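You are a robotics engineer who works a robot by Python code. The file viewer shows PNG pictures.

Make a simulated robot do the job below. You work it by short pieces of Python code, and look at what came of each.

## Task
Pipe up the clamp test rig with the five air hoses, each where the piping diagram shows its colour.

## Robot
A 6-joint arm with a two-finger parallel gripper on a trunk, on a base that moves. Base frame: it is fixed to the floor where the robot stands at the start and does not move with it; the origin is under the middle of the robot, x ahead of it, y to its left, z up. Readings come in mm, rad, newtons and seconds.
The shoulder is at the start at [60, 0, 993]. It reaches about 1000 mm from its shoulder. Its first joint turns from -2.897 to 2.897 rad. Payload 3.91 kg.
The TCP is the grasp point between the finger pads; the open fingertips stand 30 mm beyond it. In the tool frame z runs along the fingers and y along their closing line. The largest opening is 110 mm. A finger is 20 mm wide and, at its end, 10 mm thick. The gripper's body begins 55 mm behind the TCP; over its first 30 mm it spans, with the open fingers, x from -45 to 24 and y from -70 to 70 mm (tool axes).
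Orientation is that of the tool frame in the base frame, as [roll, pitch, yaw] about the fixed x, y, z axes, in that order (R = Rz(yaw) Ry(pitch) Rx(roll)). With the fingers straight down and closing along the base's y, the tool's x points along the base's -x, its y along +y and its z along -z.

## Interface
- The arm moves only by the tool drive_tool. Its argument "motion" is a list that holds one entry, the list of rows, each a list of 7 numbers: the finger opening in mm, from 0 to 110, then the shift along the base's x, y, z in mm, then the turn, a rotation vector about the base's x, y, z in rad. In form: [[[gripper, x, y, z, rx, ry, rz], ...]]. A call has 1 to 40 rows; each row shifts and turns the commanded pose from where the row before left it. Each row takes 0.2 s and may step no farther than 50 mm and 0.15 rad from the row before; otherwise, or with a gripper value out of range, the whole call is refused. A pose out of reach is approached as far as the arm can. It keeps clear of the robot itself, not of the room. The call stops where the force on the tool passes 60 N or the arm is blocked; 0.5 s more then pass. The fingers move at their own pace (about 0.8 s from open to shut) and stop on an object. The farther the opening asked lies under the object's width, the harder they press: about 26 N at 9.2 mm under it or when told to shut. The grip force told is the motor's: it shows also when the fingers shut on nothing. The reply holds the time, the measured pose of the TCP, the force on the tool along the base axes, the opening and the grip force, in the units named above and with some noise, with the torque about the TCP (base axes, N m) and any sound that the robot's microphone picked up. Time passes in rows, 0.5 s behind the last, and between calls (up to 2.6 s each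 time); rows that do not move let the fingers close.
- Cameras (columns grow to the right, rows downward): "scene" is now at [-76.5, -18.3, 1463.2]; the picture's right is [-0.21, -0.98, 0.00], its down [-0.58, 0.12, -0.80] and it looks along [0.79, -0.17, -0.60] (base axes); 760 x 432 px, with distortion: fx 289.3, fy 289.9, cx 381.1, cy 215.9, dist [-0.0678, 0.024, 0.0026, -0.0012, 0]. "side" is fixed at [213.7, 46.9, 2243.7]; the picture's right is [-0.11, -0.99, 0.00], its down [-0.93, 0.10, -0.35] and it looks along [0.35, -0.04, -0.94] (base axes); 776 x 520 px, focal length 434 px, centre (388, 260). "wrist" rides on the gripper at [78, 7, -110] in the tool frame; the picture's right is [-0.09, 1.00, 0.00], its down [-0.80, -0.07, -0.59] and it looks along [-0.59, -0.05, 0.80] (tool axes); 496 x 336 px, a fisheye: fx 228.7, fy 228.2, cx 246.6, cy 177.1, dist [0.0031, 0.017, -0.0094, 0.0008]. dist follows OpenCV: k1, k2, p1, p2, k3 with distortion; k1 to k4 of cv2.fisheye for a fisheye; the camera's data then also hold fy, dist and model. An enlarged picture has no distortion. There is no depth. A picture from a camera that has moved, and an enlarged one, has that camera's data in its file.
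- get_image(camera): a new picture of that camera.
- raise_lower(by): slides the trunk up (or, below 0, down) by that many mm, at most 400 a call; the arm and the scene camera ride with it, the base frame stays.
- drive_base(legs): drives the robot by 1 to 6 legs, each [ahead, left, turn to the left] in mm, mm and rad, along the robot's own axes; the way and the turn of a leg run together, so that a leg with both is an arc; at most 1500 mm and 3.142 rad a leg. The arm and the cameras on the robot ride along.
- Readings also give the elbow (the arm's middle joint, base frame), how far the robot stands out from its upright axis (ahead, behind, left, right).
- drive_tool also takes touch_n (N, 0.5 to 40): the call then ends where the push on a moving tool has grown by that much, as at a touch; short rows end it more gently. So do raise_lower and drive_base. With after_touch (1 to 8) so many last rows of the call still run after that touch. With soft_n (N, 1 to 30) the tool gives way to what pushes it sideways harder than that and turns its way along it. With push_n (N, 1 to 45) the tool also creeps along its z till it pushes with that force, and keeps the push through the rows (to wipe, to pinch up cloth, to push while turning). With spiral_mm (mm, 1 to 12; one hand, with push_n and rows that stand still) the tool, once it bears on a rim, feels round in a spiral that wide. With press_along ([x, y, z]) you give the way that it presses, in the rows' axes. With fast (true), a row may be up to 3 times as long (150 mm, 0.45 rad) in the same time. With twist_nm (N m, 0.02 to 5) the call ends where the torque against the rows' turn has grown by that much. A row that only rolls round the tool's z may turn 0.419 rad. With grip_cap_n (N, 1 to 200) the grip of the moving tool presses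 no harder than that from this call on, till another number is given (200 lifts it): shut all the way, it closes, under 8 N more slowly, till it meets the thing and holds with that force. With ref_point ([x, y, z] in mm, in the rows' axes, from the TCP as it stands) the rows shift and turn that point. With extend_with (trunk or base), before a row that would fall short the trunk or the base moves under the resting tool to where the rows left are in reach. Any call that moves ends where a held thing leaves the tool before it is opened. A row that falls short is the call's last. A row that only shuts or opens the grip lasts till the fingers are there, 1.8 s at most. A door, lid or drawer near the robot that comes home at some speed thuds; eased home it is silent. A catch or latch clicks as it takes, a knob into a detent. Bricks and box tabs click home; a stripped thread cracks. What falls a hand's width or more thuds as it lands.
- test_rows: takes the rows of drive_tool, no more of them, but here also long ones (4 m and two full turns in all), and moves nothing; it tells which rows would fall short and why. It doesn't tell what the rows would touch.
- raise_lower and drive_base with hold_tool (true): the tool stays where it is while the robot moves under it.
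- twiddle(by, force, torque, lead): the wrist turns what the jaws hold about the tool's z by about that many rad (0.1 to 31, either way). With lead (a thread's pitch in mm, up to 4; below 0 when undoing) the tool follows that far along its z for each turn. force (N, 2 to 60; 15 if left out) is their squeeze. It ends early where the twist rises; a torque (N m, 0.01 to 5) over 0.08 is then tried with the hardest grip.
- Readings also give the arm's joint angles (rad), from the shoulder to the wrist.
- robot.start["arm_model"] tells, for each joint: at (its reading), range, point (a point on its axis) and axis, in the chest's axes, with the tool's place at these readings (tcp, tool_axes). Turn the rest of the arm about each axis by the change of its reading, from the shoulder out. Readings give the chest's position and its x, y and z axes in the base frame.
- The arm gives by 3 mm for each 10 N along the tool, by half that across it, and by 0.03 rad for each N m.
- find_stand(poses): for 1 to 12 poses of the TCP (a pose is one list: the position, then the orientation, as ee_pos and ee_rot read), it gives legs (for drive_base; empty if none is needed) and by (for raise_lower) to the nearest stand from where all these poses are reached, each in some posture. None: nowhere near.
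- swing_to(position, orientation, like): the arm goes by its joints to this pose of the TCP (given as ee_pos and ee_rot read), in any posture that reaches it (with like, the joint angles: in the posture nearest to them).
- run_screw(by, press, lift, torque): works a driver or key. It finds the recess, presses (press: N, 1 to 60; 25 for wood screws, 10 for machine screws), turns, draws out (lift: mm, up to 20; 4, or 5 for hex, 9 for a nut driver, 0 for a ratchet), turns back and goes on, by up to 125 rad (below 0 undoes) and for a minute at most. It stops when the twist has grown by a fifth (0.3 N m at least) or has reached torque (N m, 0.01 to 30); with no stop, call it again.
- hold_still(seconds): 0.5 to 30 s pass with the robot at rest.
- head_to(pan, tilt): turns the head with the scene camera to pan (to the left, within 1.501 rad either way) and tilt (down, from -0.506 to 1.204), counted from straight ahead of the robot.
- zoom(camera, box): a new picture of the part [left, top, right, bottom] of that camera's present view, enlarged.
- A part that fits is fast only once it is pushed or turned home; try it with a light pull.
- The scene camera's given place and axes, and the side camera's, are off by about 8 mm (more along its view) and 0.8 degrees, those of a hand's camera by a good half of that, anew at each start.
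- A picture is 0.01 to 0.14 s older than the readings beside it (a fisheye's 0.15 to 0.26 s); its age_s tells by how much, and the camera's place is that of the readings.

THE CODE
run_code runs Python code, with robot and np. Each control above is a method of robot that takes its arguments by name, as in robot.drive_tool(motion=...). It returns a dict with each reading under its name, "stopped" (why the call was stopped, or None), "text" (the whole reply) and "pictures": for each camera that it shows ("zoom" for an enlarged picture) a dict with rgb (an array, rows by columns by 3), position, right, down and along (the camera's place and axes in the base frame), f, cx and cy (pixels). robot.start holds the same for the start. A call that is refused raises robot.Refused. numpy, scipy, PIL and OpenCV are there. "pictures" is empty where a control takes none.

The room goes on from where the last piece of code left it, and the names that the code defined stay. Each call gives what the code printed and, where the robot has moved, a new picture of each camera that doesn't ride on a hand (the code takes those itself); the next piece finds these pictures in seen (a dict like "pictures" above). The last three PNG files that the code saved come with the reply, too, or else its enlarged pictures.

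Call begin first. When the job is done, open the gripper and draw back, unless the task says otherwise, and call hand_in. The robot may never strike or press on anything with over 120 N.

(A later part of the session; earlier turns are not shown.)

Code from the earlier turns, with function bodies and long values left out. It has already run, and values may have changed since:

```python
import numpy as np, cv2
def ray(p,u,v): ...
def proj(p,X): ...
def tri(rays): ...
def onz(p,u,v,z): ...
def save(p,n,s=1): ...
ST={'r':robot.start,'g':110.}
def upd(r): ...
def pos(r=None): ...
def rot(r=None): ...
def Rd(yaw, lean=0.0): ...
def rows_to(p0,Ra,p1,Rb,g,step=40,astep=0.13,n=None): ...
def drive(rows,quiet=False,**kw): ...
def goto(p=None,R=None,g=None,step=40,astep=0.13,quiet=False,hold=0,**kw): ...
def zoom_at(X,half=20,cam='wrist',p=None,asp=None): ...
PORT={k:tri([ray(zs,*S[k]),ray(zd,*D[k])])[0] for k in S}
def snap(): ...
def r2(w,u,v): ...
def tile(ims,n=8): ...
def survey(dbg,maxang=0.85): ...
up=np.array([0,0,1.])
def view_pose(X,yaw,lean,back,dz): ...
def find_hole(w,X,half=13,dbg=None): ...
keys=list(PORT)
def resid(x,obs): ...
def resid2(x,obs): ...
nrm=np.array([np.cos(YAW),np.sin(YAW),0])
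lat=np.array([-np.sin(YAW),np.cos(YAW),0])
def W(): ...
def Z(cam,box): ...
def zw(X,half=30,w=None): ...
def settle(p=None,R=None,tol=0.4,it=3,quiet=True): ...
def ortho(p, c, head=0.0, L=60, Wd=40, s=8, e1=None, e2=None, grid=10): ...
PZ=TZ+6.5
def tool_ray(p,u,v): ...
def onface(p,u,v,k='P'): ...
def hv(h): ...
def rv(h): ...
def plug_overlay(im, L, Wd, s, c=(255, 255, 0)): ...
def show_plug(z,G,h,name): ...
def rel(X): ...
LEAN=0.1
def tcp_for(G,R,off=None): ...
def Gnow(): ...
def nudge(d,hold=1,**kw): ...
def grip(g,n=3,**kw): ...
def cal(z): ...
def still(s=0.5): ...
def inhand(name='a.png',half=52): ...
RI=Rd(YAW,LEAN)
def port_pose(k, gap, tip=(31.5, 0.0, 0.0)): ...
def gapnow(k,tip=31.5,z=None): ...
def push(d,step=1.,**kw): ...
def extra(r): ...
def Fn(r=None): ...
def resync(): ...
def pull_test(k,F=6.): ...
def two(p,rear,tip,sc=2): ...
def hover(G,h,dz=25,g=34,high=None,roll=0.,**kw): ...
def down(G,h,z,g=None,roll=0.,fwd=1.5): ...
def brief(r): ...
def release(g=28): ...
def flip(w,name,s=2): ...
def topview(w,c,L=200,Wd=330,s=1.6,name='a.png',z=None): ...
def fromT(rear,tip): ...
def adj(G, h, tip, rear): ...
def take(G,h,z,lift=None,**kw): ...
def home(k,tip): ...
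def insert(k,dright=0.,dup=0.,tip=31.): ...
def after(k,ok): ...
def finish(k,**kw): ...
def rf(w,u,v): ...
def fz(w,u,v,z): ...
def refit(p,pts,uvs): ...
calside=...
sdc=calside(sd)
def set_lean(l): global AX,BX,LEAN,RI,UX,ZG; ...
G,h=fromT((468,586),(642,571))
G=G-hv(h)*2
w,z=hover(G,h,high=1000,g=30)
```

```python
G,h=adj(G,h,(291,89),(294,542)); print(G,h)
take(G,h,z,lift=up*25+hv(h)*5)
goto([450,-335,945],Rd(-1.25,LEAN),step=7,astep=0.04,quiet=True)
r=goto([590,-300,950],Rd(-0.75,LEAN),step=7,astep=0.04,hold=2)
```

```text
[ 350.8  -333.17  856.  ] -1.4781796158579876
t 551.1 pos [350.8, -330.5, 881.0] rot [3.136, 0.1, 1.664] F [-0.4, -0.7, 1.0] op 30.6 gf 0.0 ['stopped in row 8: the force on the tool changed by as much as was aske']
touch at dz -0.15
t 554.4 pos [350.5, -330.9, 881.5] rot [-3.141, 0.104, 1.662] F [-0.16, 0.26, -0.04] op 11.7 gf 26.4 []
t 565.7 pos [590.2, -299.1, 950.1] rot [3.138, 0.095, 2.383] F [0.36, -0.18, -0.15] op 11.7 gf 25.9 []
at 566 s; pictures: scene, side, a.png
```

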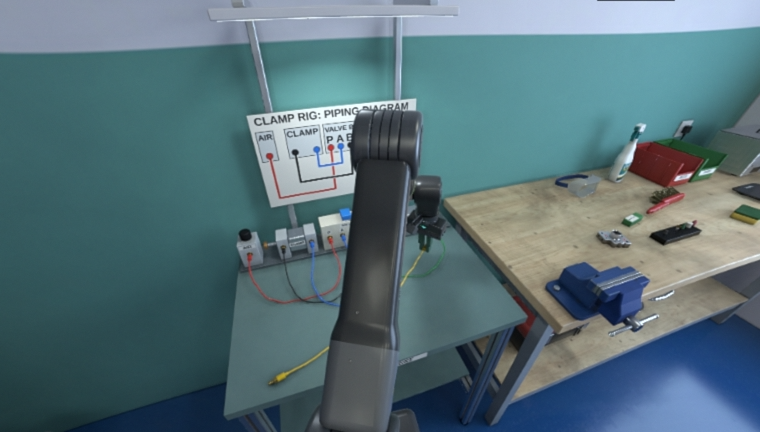

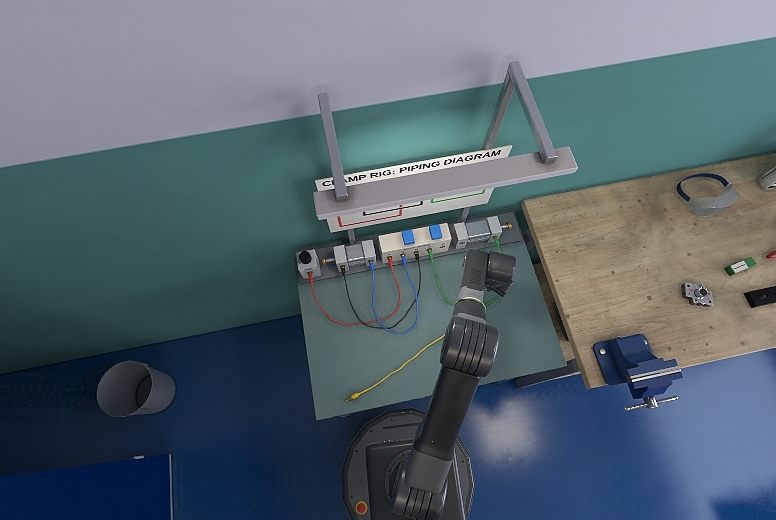

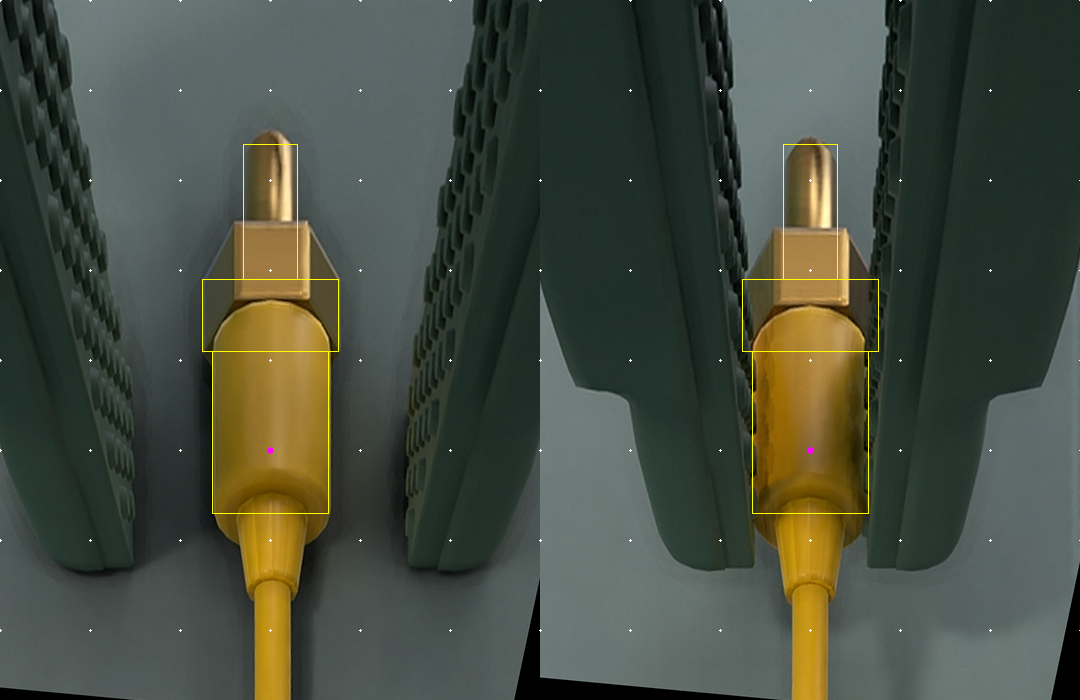

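```python
goto([660,-275,948],Rd(-0.35,LEAN),step=6,astep=0.03,quiet=True)
r=goto(port_pose('EL',22,(33.,0,0))+up*4,RI,step=6,astep=0.03,hold=2)
w=W(); flip(w,'b.png')
goto(port_pose('EL',10,(33.,0,0)),step=6,hold=2)
i2,z=inhand('c.png'); print(gapnow('EL',33.),gapnow('EL',33.,z=z))
```

```text
t 572.3 pos [697.2, -254.7, 942.5] rot [3.138, 0.094, -3.055] F [-0.14, -0.04, 0.19] op 11.7 gf 25.9 []
t 573.5 pos [709.5, -254.4, 938.4] rot [3.138, 0.102, -3.056] F [-0.07, -0.31, -0.11] op 11.7 gf 26.1 []
[-9.56 -1.35 -0.38] [-9.26 -2.04 -0.57]
at 574 s; pictures: scene, side, b.png, c.png
```

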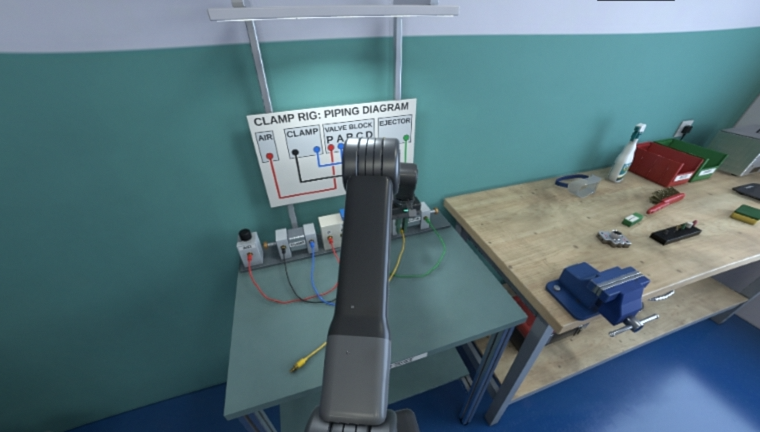

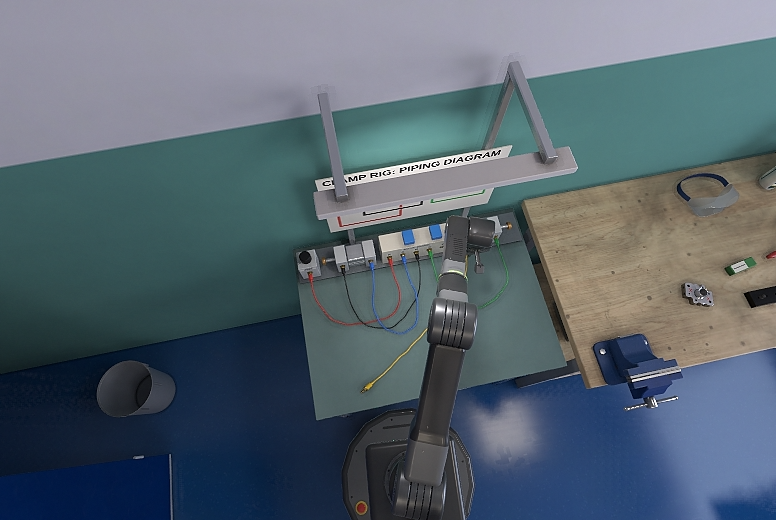

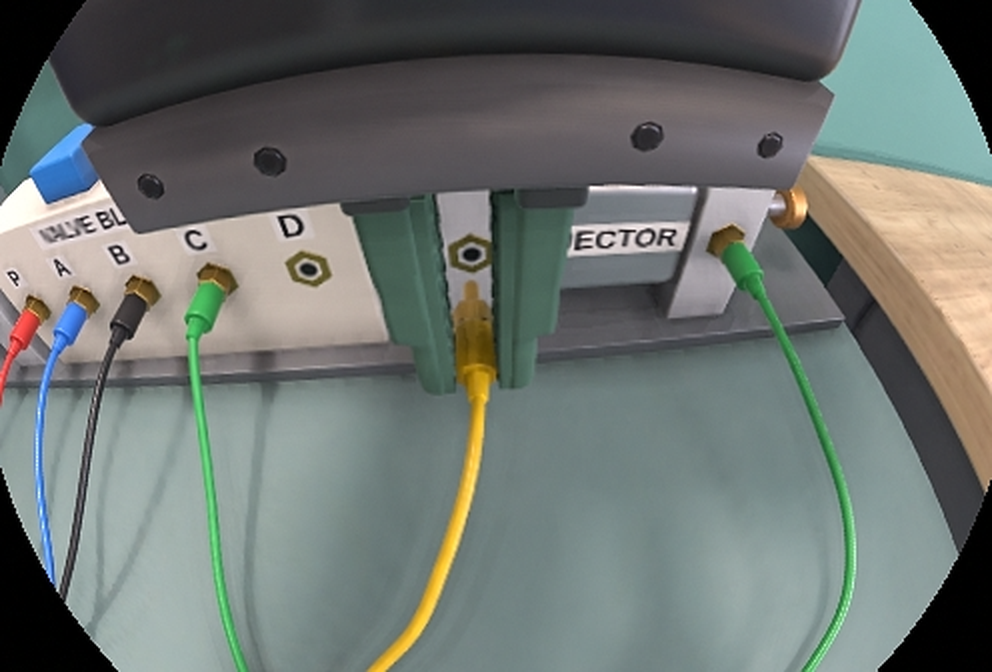

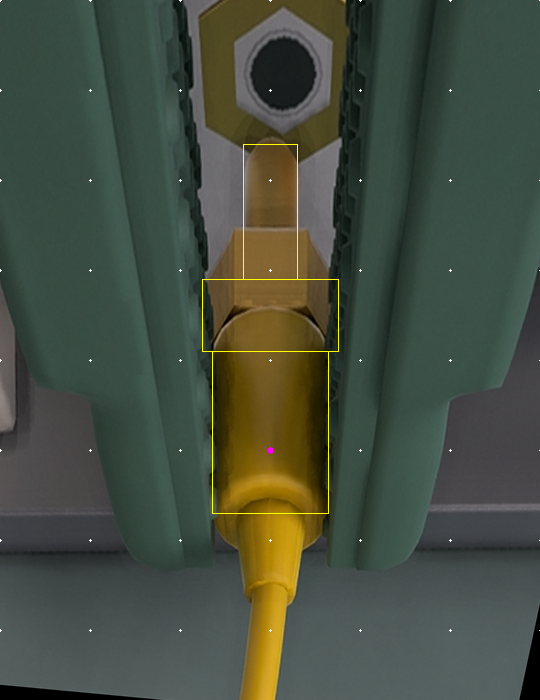

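```python
finish('EL',dright=1.3,dup=-0.5,tip=33.)
```

```text
t 579.1 pos [729.1, -253.6, 938.1] rot [3.141, 0.093, -3.058] F [-1.4, 0.0, 0.1] op 11.7 gf 26.7 ['stopped in row 19: the force on the tool changed by as much as was ask']
first stop [ 9.83 -0.31 -0.5 ] [-1.09  0.75  0.19]
   0 [ 9.76 -0.31 -0.6 ] [-2.88  0.44  0.1 ] 0.05 []
   1 [ 9.84 -0.35 -0.5 ] [-7.32  1.06  1.16] 0.16 []
   2 [10.01 -0.29 -0.41] [-8.73  0.89  1.08] 0.21 []
   3 [12.12 -1.36 -2.51] [-11.01   0.19   2.93] 0.16 []
   4 [11.11 -0.55 -2.02] [-13.    -0.39   3.87] 0.21 []
   5 [13.27 -0.04 -1.91] [-9.92 -1.16  2.51] 0.13 ['heard: snap']
   6 [15.43 -1.11 -2.51] [-11.23  -0.39   1.88] 0.24 []
   7 [15.4  -1.08 -2.42] [-14.59  -0.66   2.23] 0.28 []
  resync dev 6.2 0.009
   8 [15.47 -1.   -2.42] [-17.69  -1.17   2.08] 0.34 []
  resync dev 6.3 0.017
pull [ 7.71  1.28 -0.74] moved -0.66 steps 4 []
rest [ 3.38  0.55 -0.46]
at 595 s; pictures: scene, side, a.png, b.png
```

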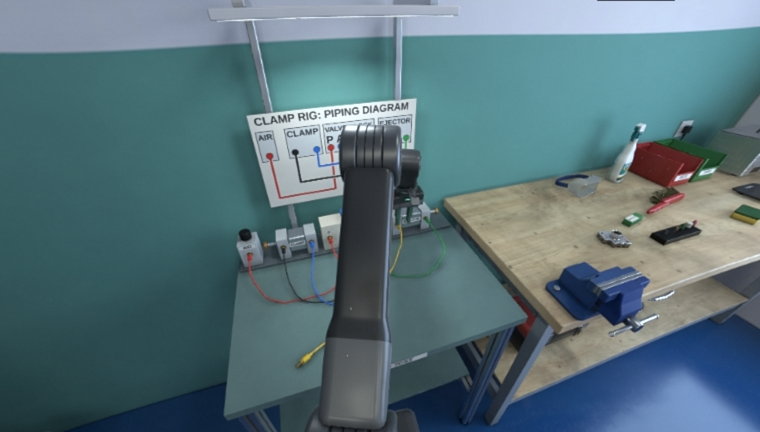

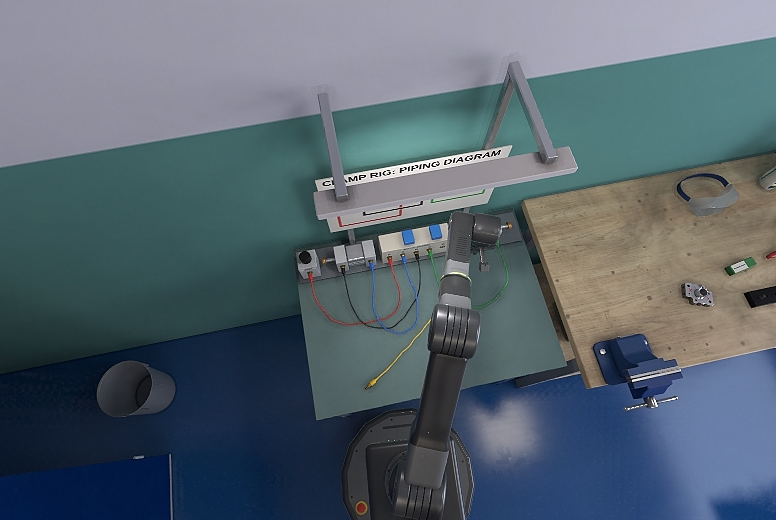

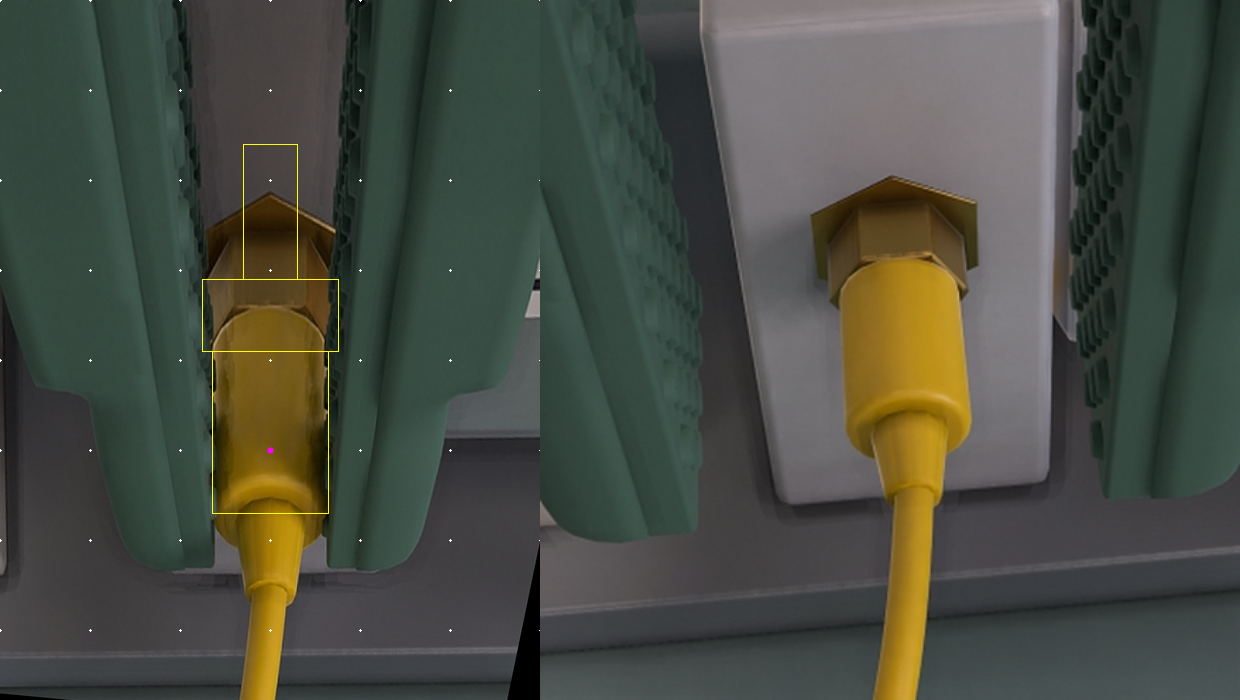

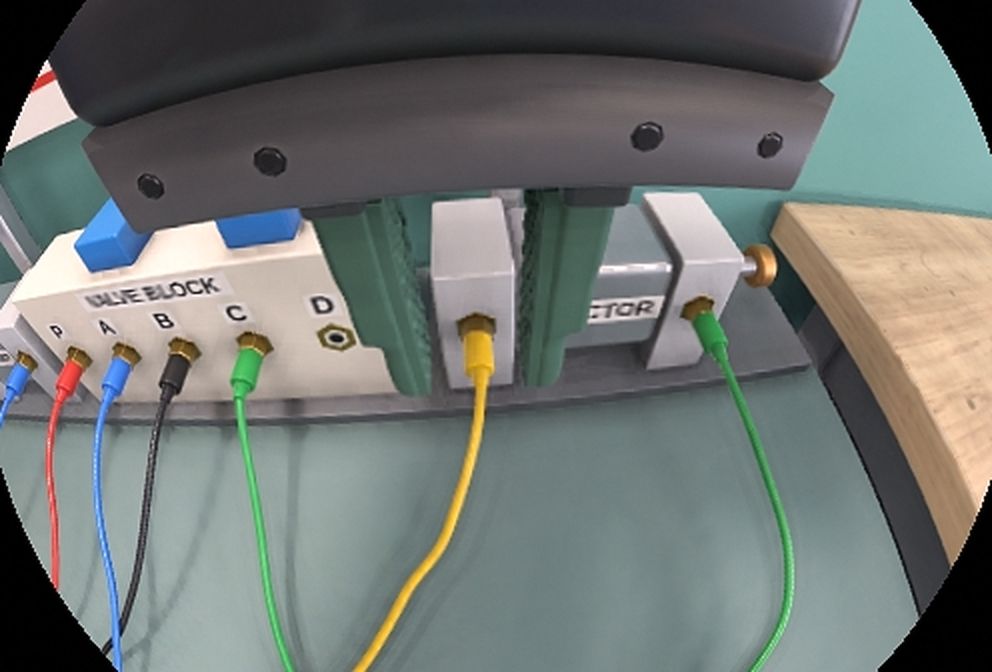

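```python
goto([630,-230,1010],quiet=True)
a=onz(sdc,378,379,PZ); b=onz(sdc,366,388,PZ); print(a,b)
rows=rows_to(ST['cp'],ST['cR'],[355,65,990],Rd(2.3,0),80); print(robot.test_rows(motion=[rows])['text'])
r=goto([355,65,990],Rd(2.3,0),g=80,hold=2,step=25); still(); w=W(); print(r['joint angles'])
T=topview(w,[350,70],110,140,3.6)
```

```text
[352.82  72.04 856.  ] [329.99 111.39 856.  ]
every row is in reach
t 600.3 pos [355.5, 65.7, 990.3] rot [3.138, -0.002, -0.842] F [-0.29, 0.04, -0.17] op 80.2 gf 0.0 []
[-0.438, 0.351, 0.0, 2.087, -0.003, 0.707, -1.859]
at 601 s; pictures: scene, side, a.png
```

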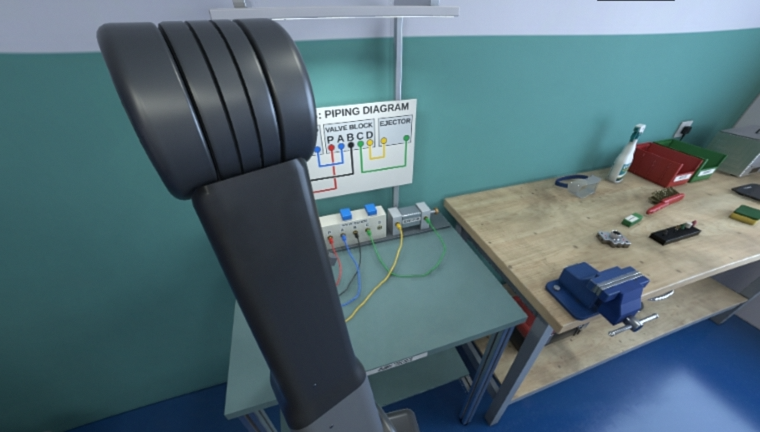

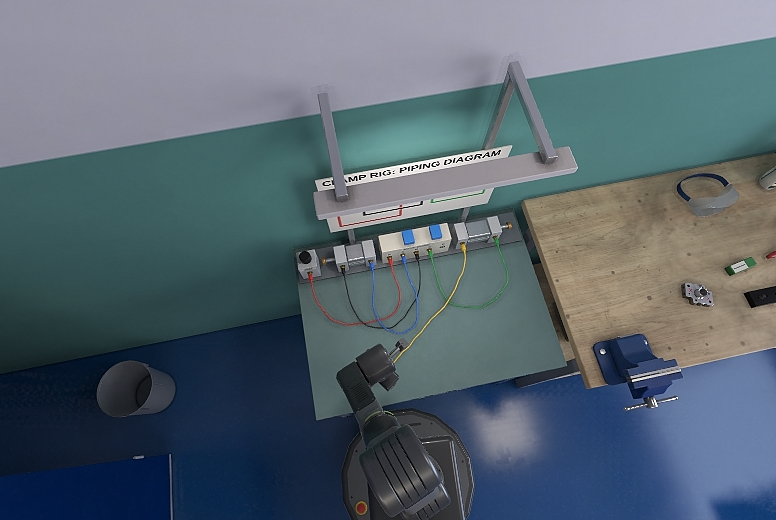

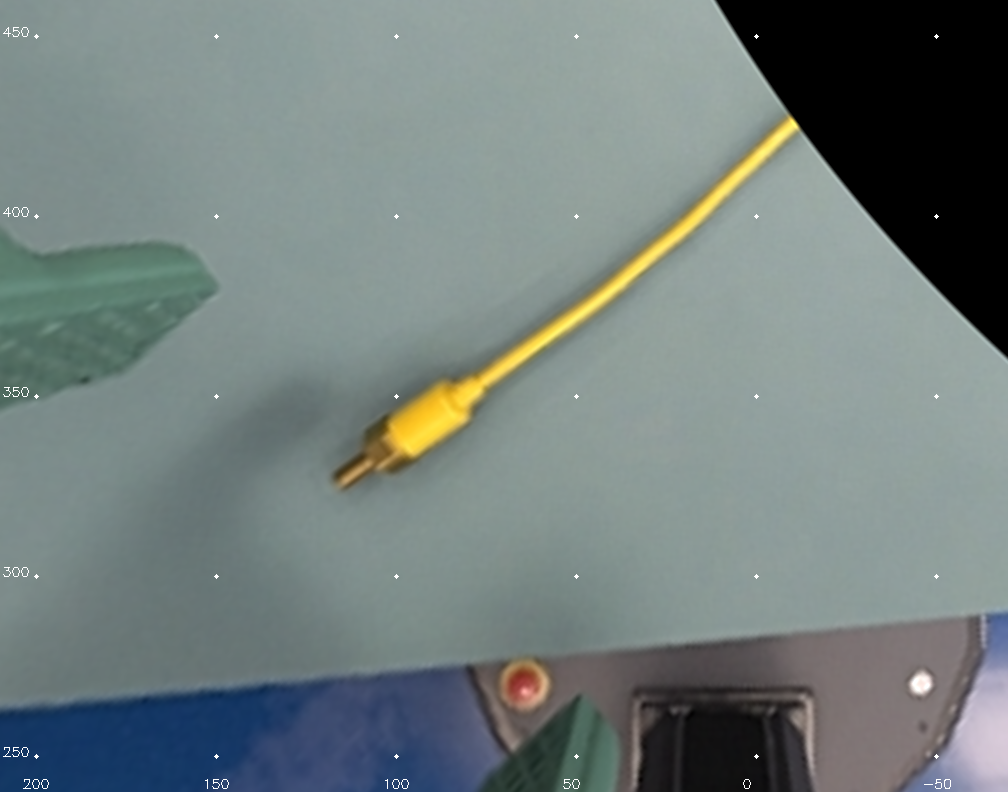

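```python
G,h=fromT((482,384),(334,485)); print(G,h)
w,z=hover(G,h,high=960,g=30)
show_plug(z,G,h,'a.png')
```

```text
[344.16  89.55 856.  ] 2.1696344195781605
at 603 s; pictures: scene, side, a.png
```

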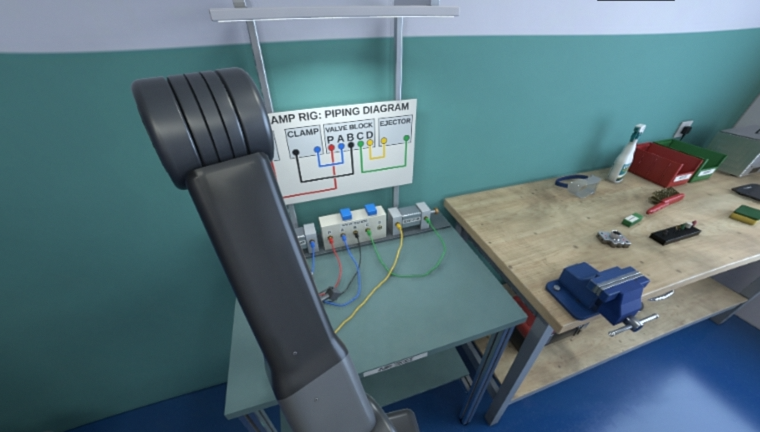

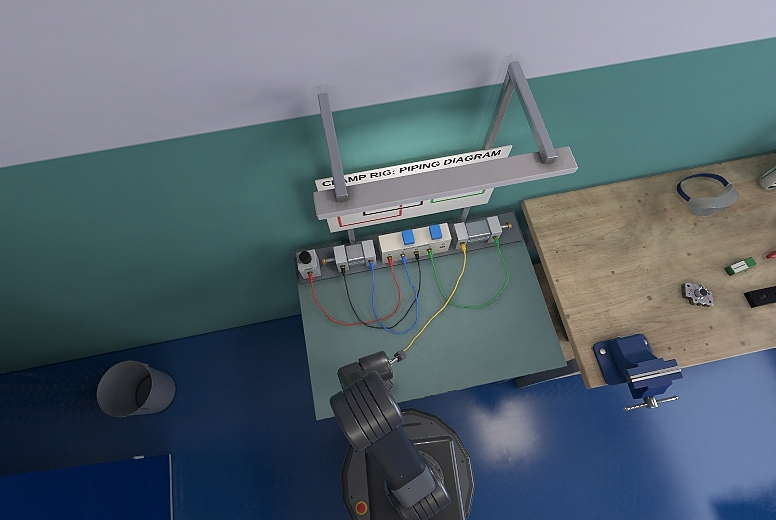

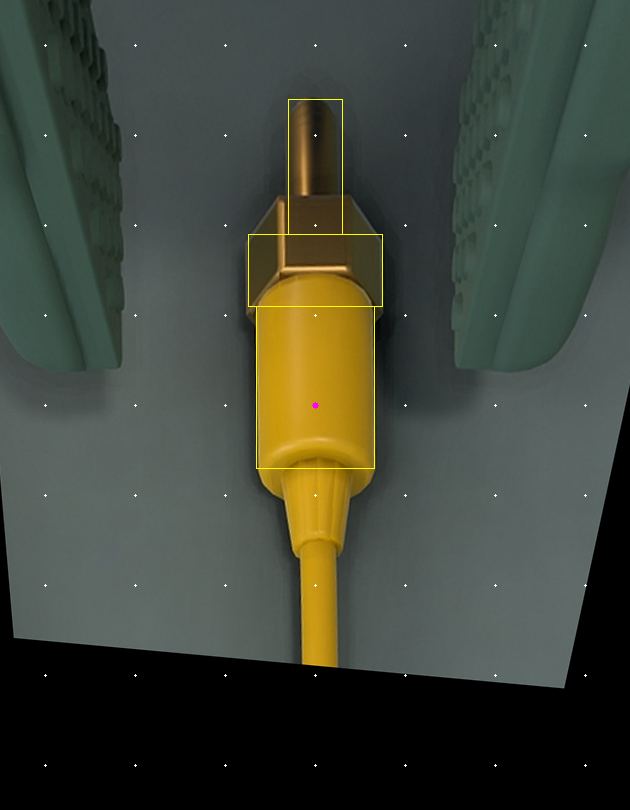

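```python
G,h=adj(G,h,(313,98),(319,550)); print(G,h)
take(G,h,z,lift=up*25-hv(h)*5)
goto([420,60,955],Rd(1.5,LEAN),step=8,astep=0.05,quiet=True)
goto([530,-20,965],Rd(0.7,LEAN),step=8,astep=0.05,quiet=True)
goto([625,-130,968],Rd(0.2,LEAN),step=8,astep=0.05,quiet=True)
r=goto(port_pose('D',30,(33.5,0,0))+up*22,RI,step=8,astep=0.05,hold=2)
w=W(); flip(w,'b.png')
```

```text
[344.69  89.2  856.  ] 2.1829079762623356
t 607.0 pos [348.9, 88.9, 881.5] rot [3.14, 0.097, -0.964] F [-0.1, -1.0, 1.8] op 30.4 gf 0.0 ['stopped in row 8: the force on the tool changed by as much as was aske']
touch at dz 0.35
t 610.3 pos [350.8, 87.9, 881.0] rot [3.136, 0.098, -0.956] F [0.28, 0.11, 0.1] op 13.5 gf 26.5 []
t 628.5 pos [680.5, -188.4, 961.8] rot [-3.138, 0.095, -3.053] F [-0.07, -0.19, -0.17] op 13.5 gf 26.1 []
at 629 s; pictures: scene, side, a.png, b.png
```

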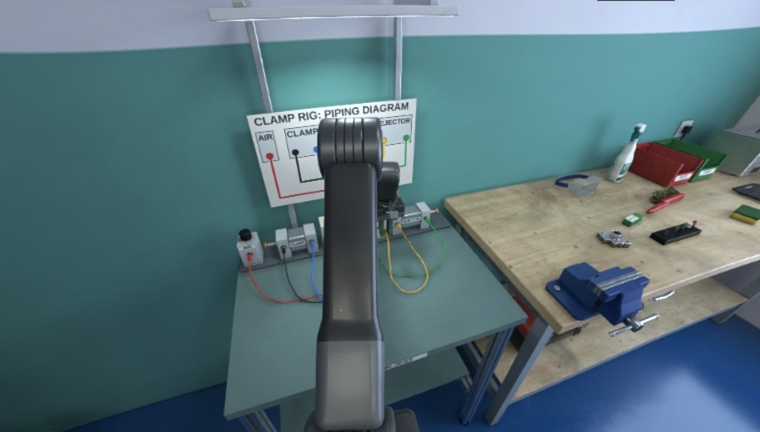

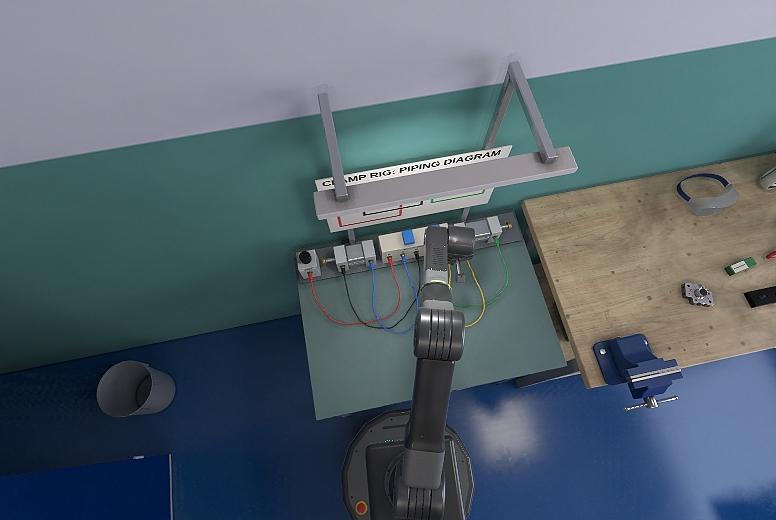

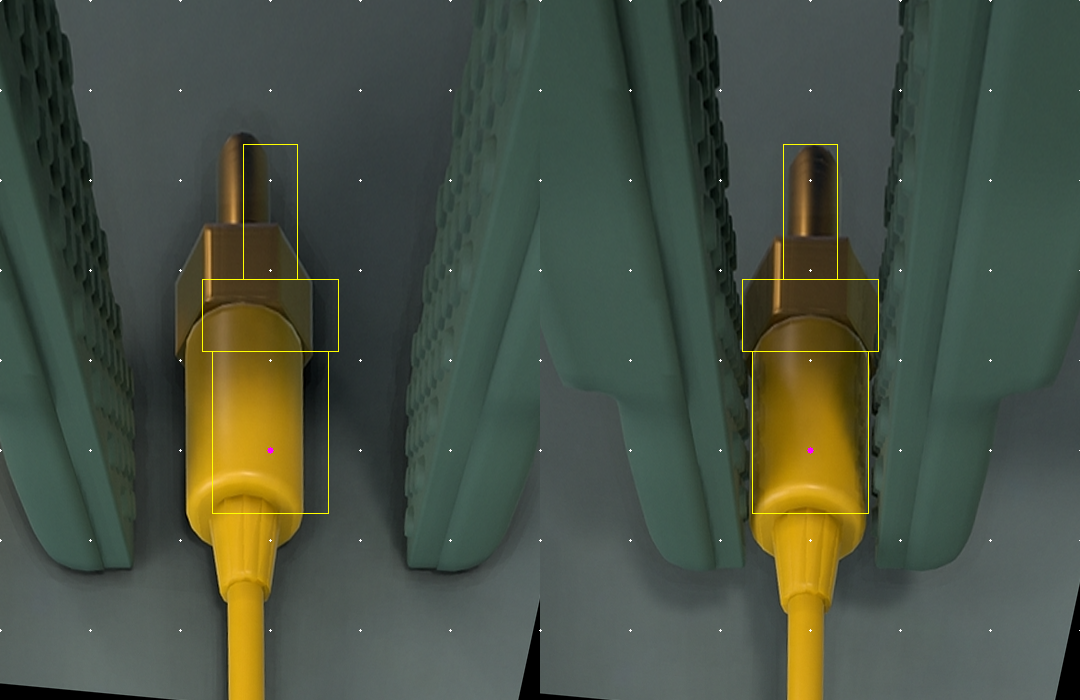

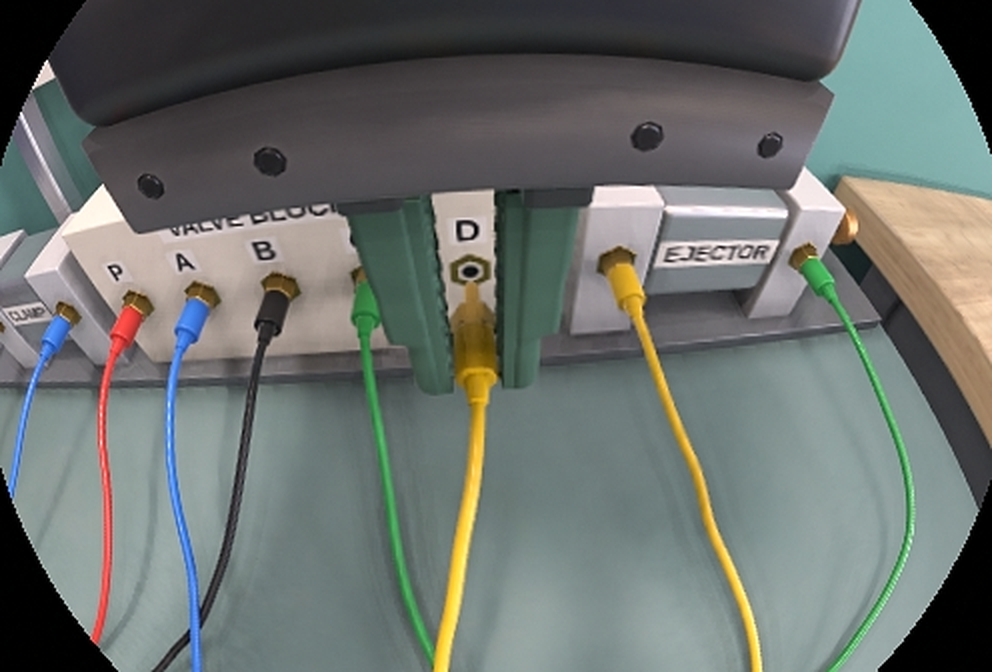

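```python
goto(port_pose('D',22,(31.8,0,0)),step=6,quiet=True)
goto(port_pose('D',10,(31.8,0,0)),step=6,hold=2)
i2,z=inhand('c.png'); print(gapnow('D',31.8),gapnow('D',31.8,z=z))
```

```text
t 631.3 pos [700.6, -187.1, 941.4] rot [-3.138, 0.095, -3.053] F [0.33, -0.28, -0.34] op 13.5 gf 25.9 []
[-13.38  -0.63   3.24] [-13.74  -2.     2.18]
at 632 s; pictures: scene, side, c.png
```

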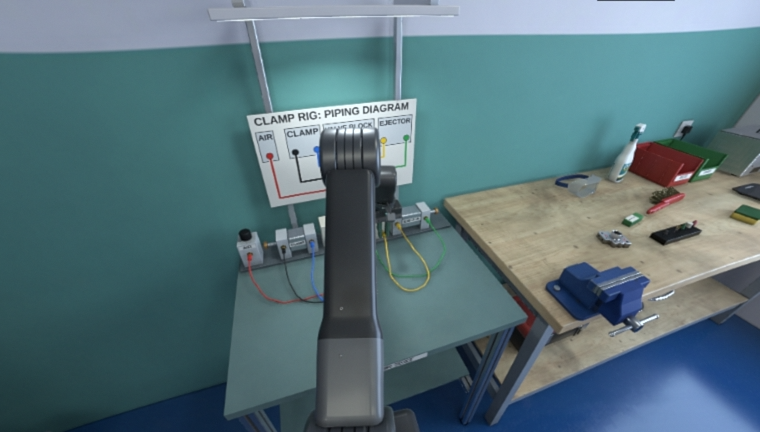

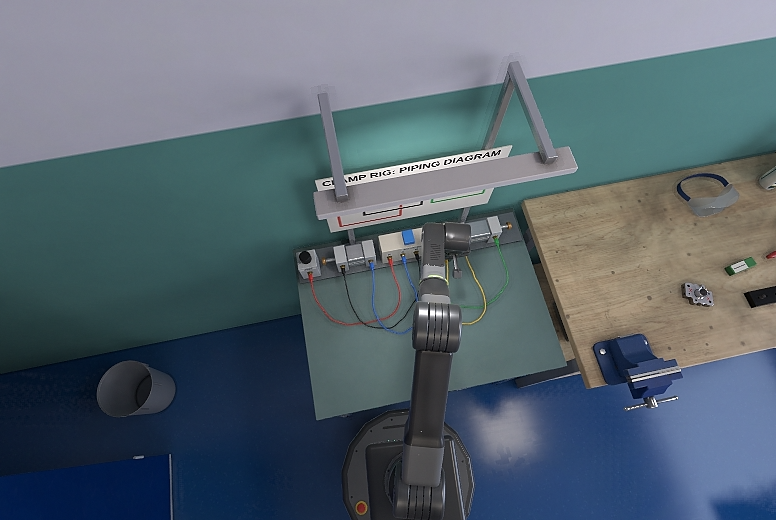

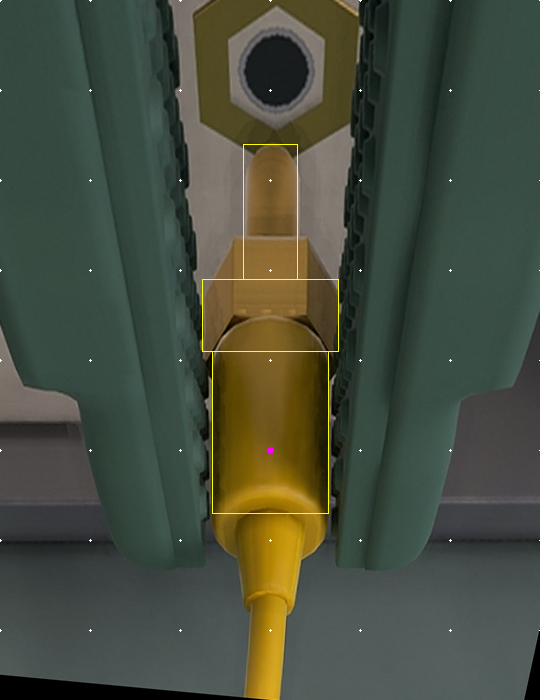

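```python
nudge(-up*2.9+nrm*3.5-lat*0.5,hold=2,quiet=True)
i2,z=inhand('c.png'); print(gapnow('D',31.8),gapnow('D',31.8,z=z))
```

```text
[-9.97  0.49 -0.96] [-9.69 -0.06 -0.84]
at 633 s; pictures: scene, side, c.png
```

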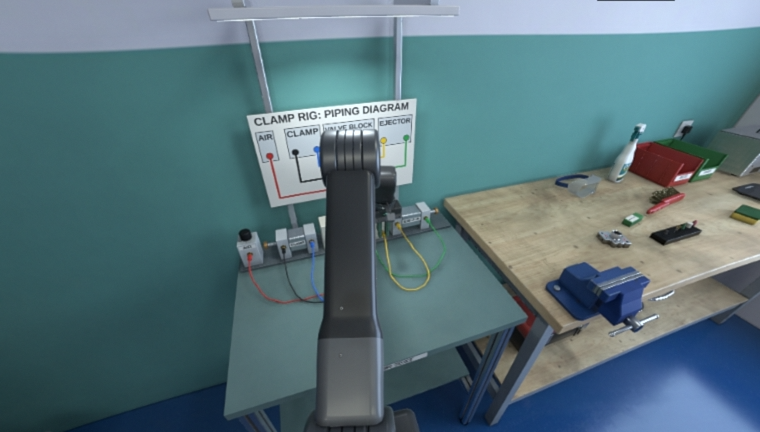

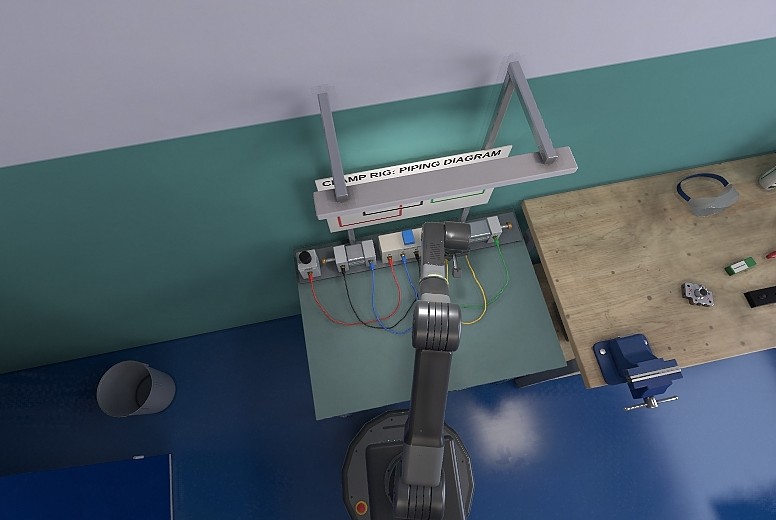

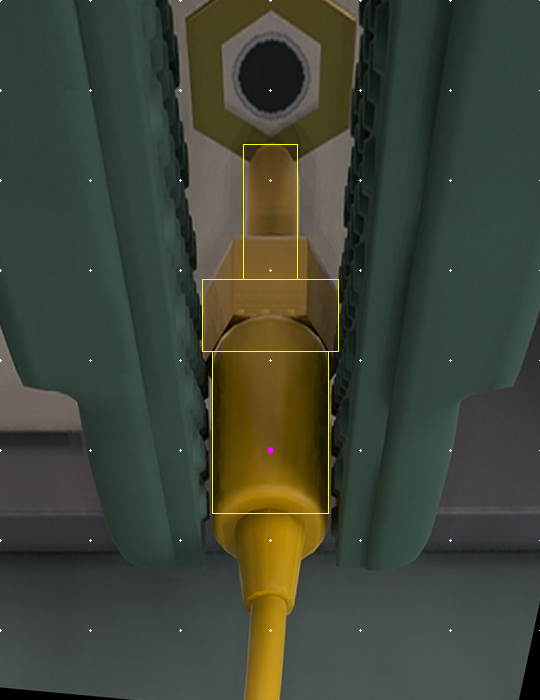

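```python
finish('D',dright=0.,dup=0.,tip=31.8)
```

```text
t 638.7 pos [723.6, -185.5, 936.4] rot [-3.133, 0.092, -3.058] F [-1.0, -2.1, -0.3] op 13.5 gf 25.6 ['stopped in row 20: the force on the tool changed by as much as was ask']
first stop [ 9.71 -0.17 -1.67] [-0.58  2.49 -0.21]
   0 [ 9.74 -0.23 -1.56] [-3.38  1.54 -0.01] 0.06 []
   1 [ 9.7  -0.09 -1.47] [-5.99  0.63  0.14] 0.15 []
   2 [10.88 -0.64 -0.58] [-10.38  -0.78   0.66] 0.25 []
   3 [11.33 -0.71 -0.59] [-11.78   0.15   0.35] 0.27 []
   4 [12.77 -0.48 -0.98] [-10.19   0.85   0.85] 0.2 []
   5 [15.05 -1.28 -1.08] [-9.88  0.85  1.04] 0.22 ['heard: snap']
   6 [15.08 -1.27 -0.99] [-12.36   0.71   1.57] 0.29 []
   7 [15.15 -1.24 -0.99] [-15.12   0.24   1.7 ] 0.35 []
  resync dev 6.0 0.016
   8 [15.15 -1.25 -1.  ] [-17.55   1.35   1.68] 0.39 []
  resync dev 6.5 0.017
pull [ 7.76  2.09 -3.37] moved -0.06 steps 4 []
rest [ 2.67  0.96 -1.41]
at 655 s; pictures: scene, side, a.png, b.png
```

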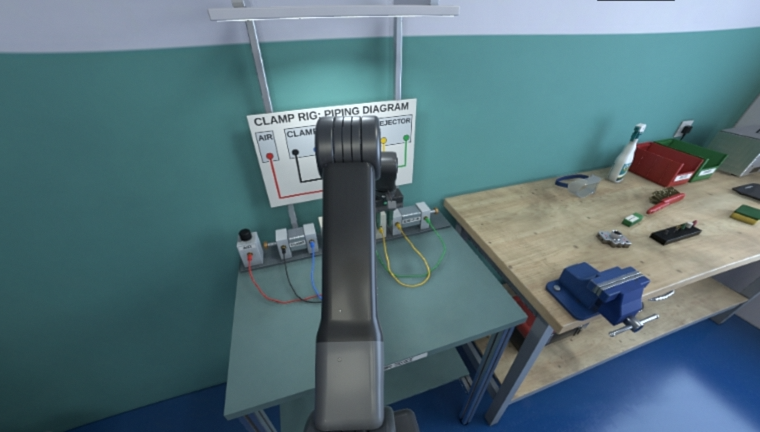

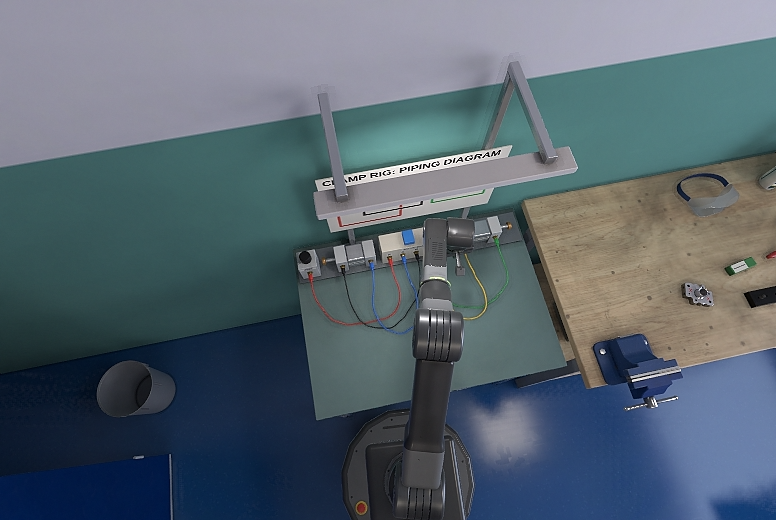

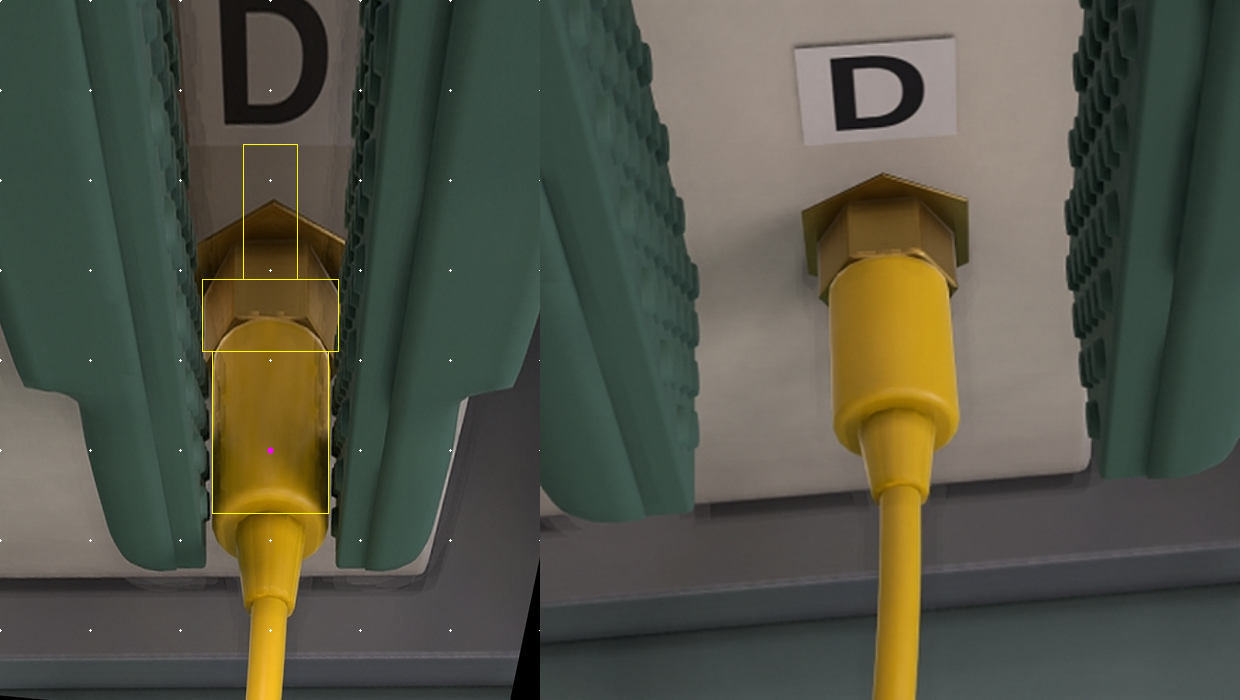

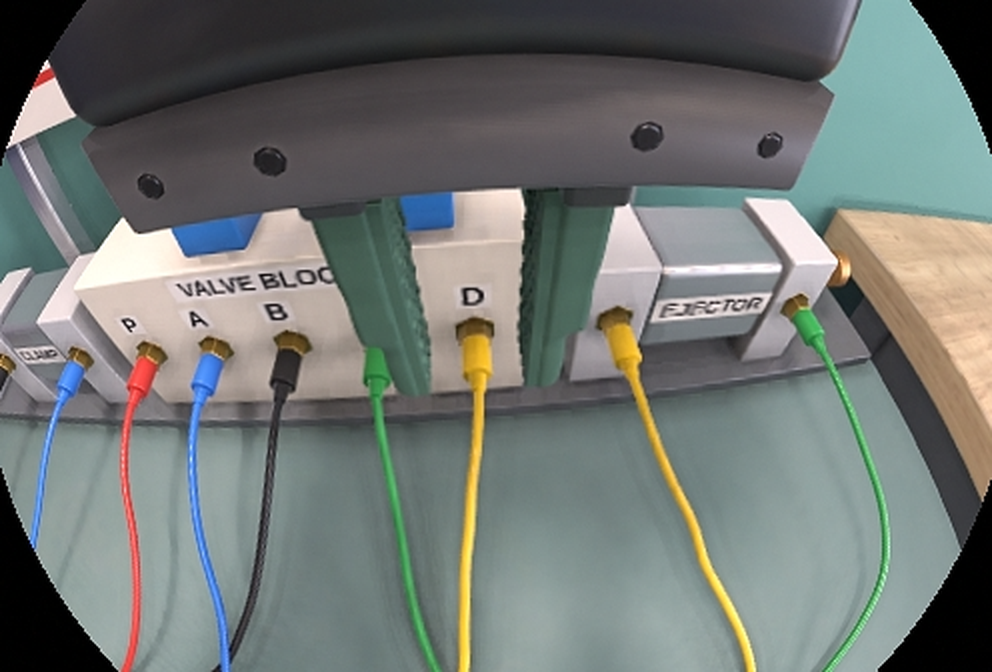

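```python
goto([600,-180,1050],quiet=True)
goto([400,150,1070],Rd(0,0),g=110,quiet=True)
goto([250,405,1070],hold=2)
brief(still(3))
save(Z('scene',[225,90,465,320]),'a.png')
zs_=calside(robot.get_image(camera='side')['pictures']['side']); ims=[]
for k in keys:
    u,v=proj(zs_,PORT[k]-nrm*12)[0]; q=Z('side',[u-13,v-13,u+13,v+13])['rgb']; hh,ww=q.shape[:2]
    q=cv2.resize(q[:,(ww-hh)//2:(ww+hh)//2],(260,260)); cv2.putText(q,k,(5,22),0,0.7,(255,255,255),2); ims.append(q)
save(tile(ims,5),'b.png'); save(Z('side',[285,205,545,350]),'c.png')
```

```text
t 660.9 pos [248.7, 406.5, 1068.8] rot [3.14, 0.003, -3.139] F [-0.6, 0.38, -0.29] op 109.8 gf 0.1 []
t 663.9 pos [248.8, 406.4, 1068.6] rot [3.14, 0.003, -3.139] F [0.01, -0.05, 0.14] op 109.8 gf 0.1 []
at 664 s; pictures: scene, side, a.png, b.png, c.png
```

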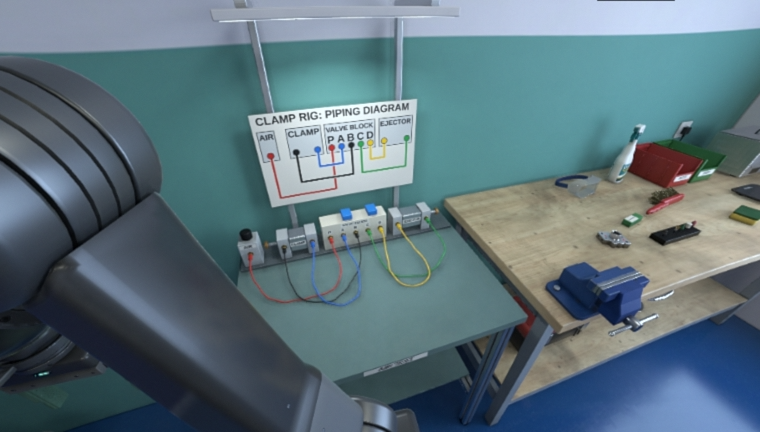

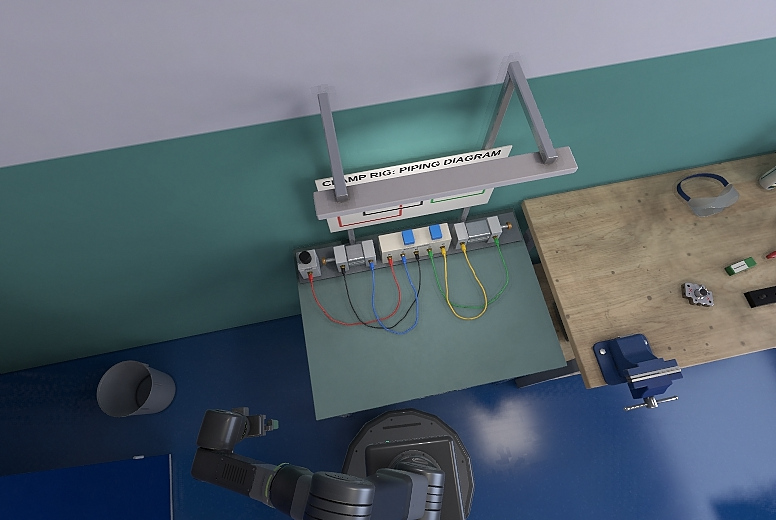

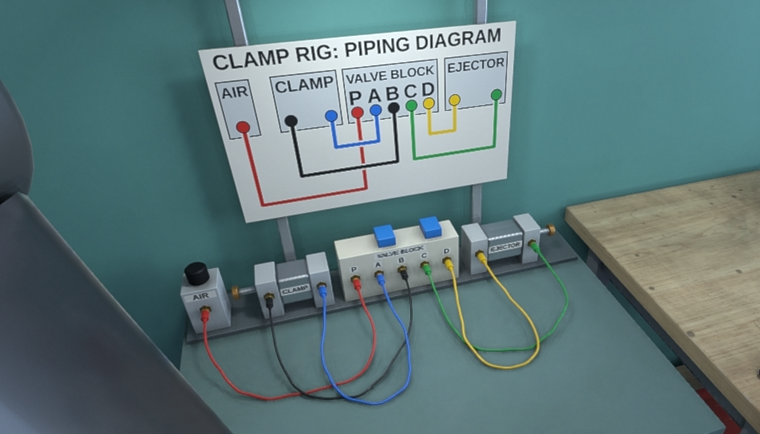

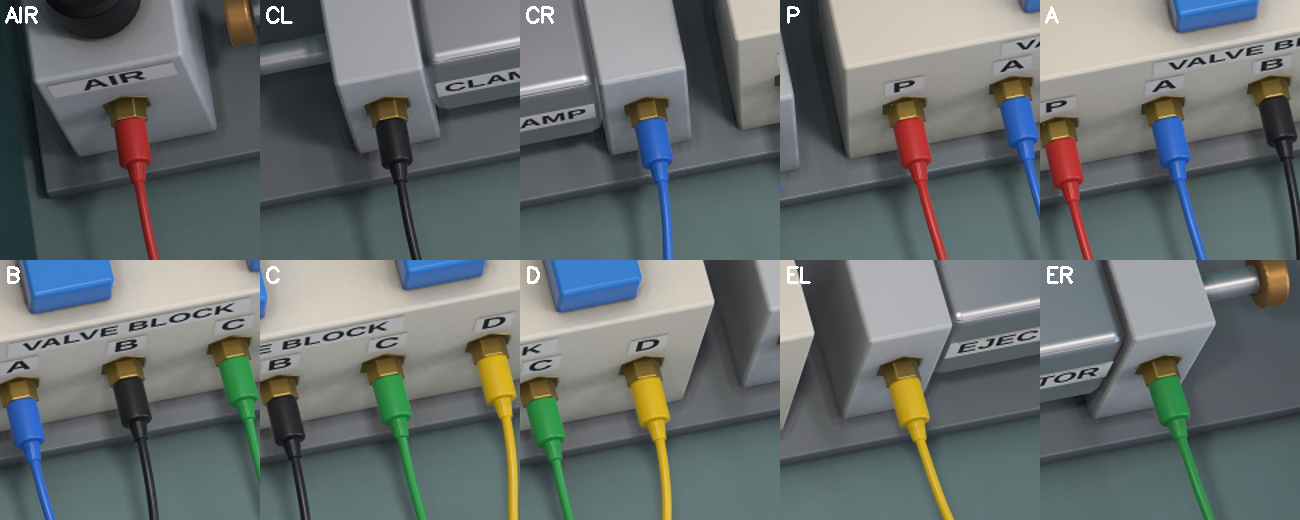

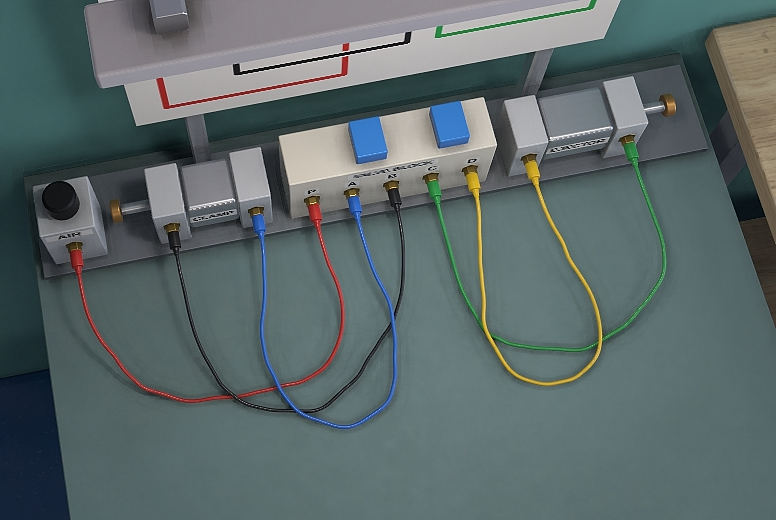

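Request:
hand_in()

```text
Handed in.
```

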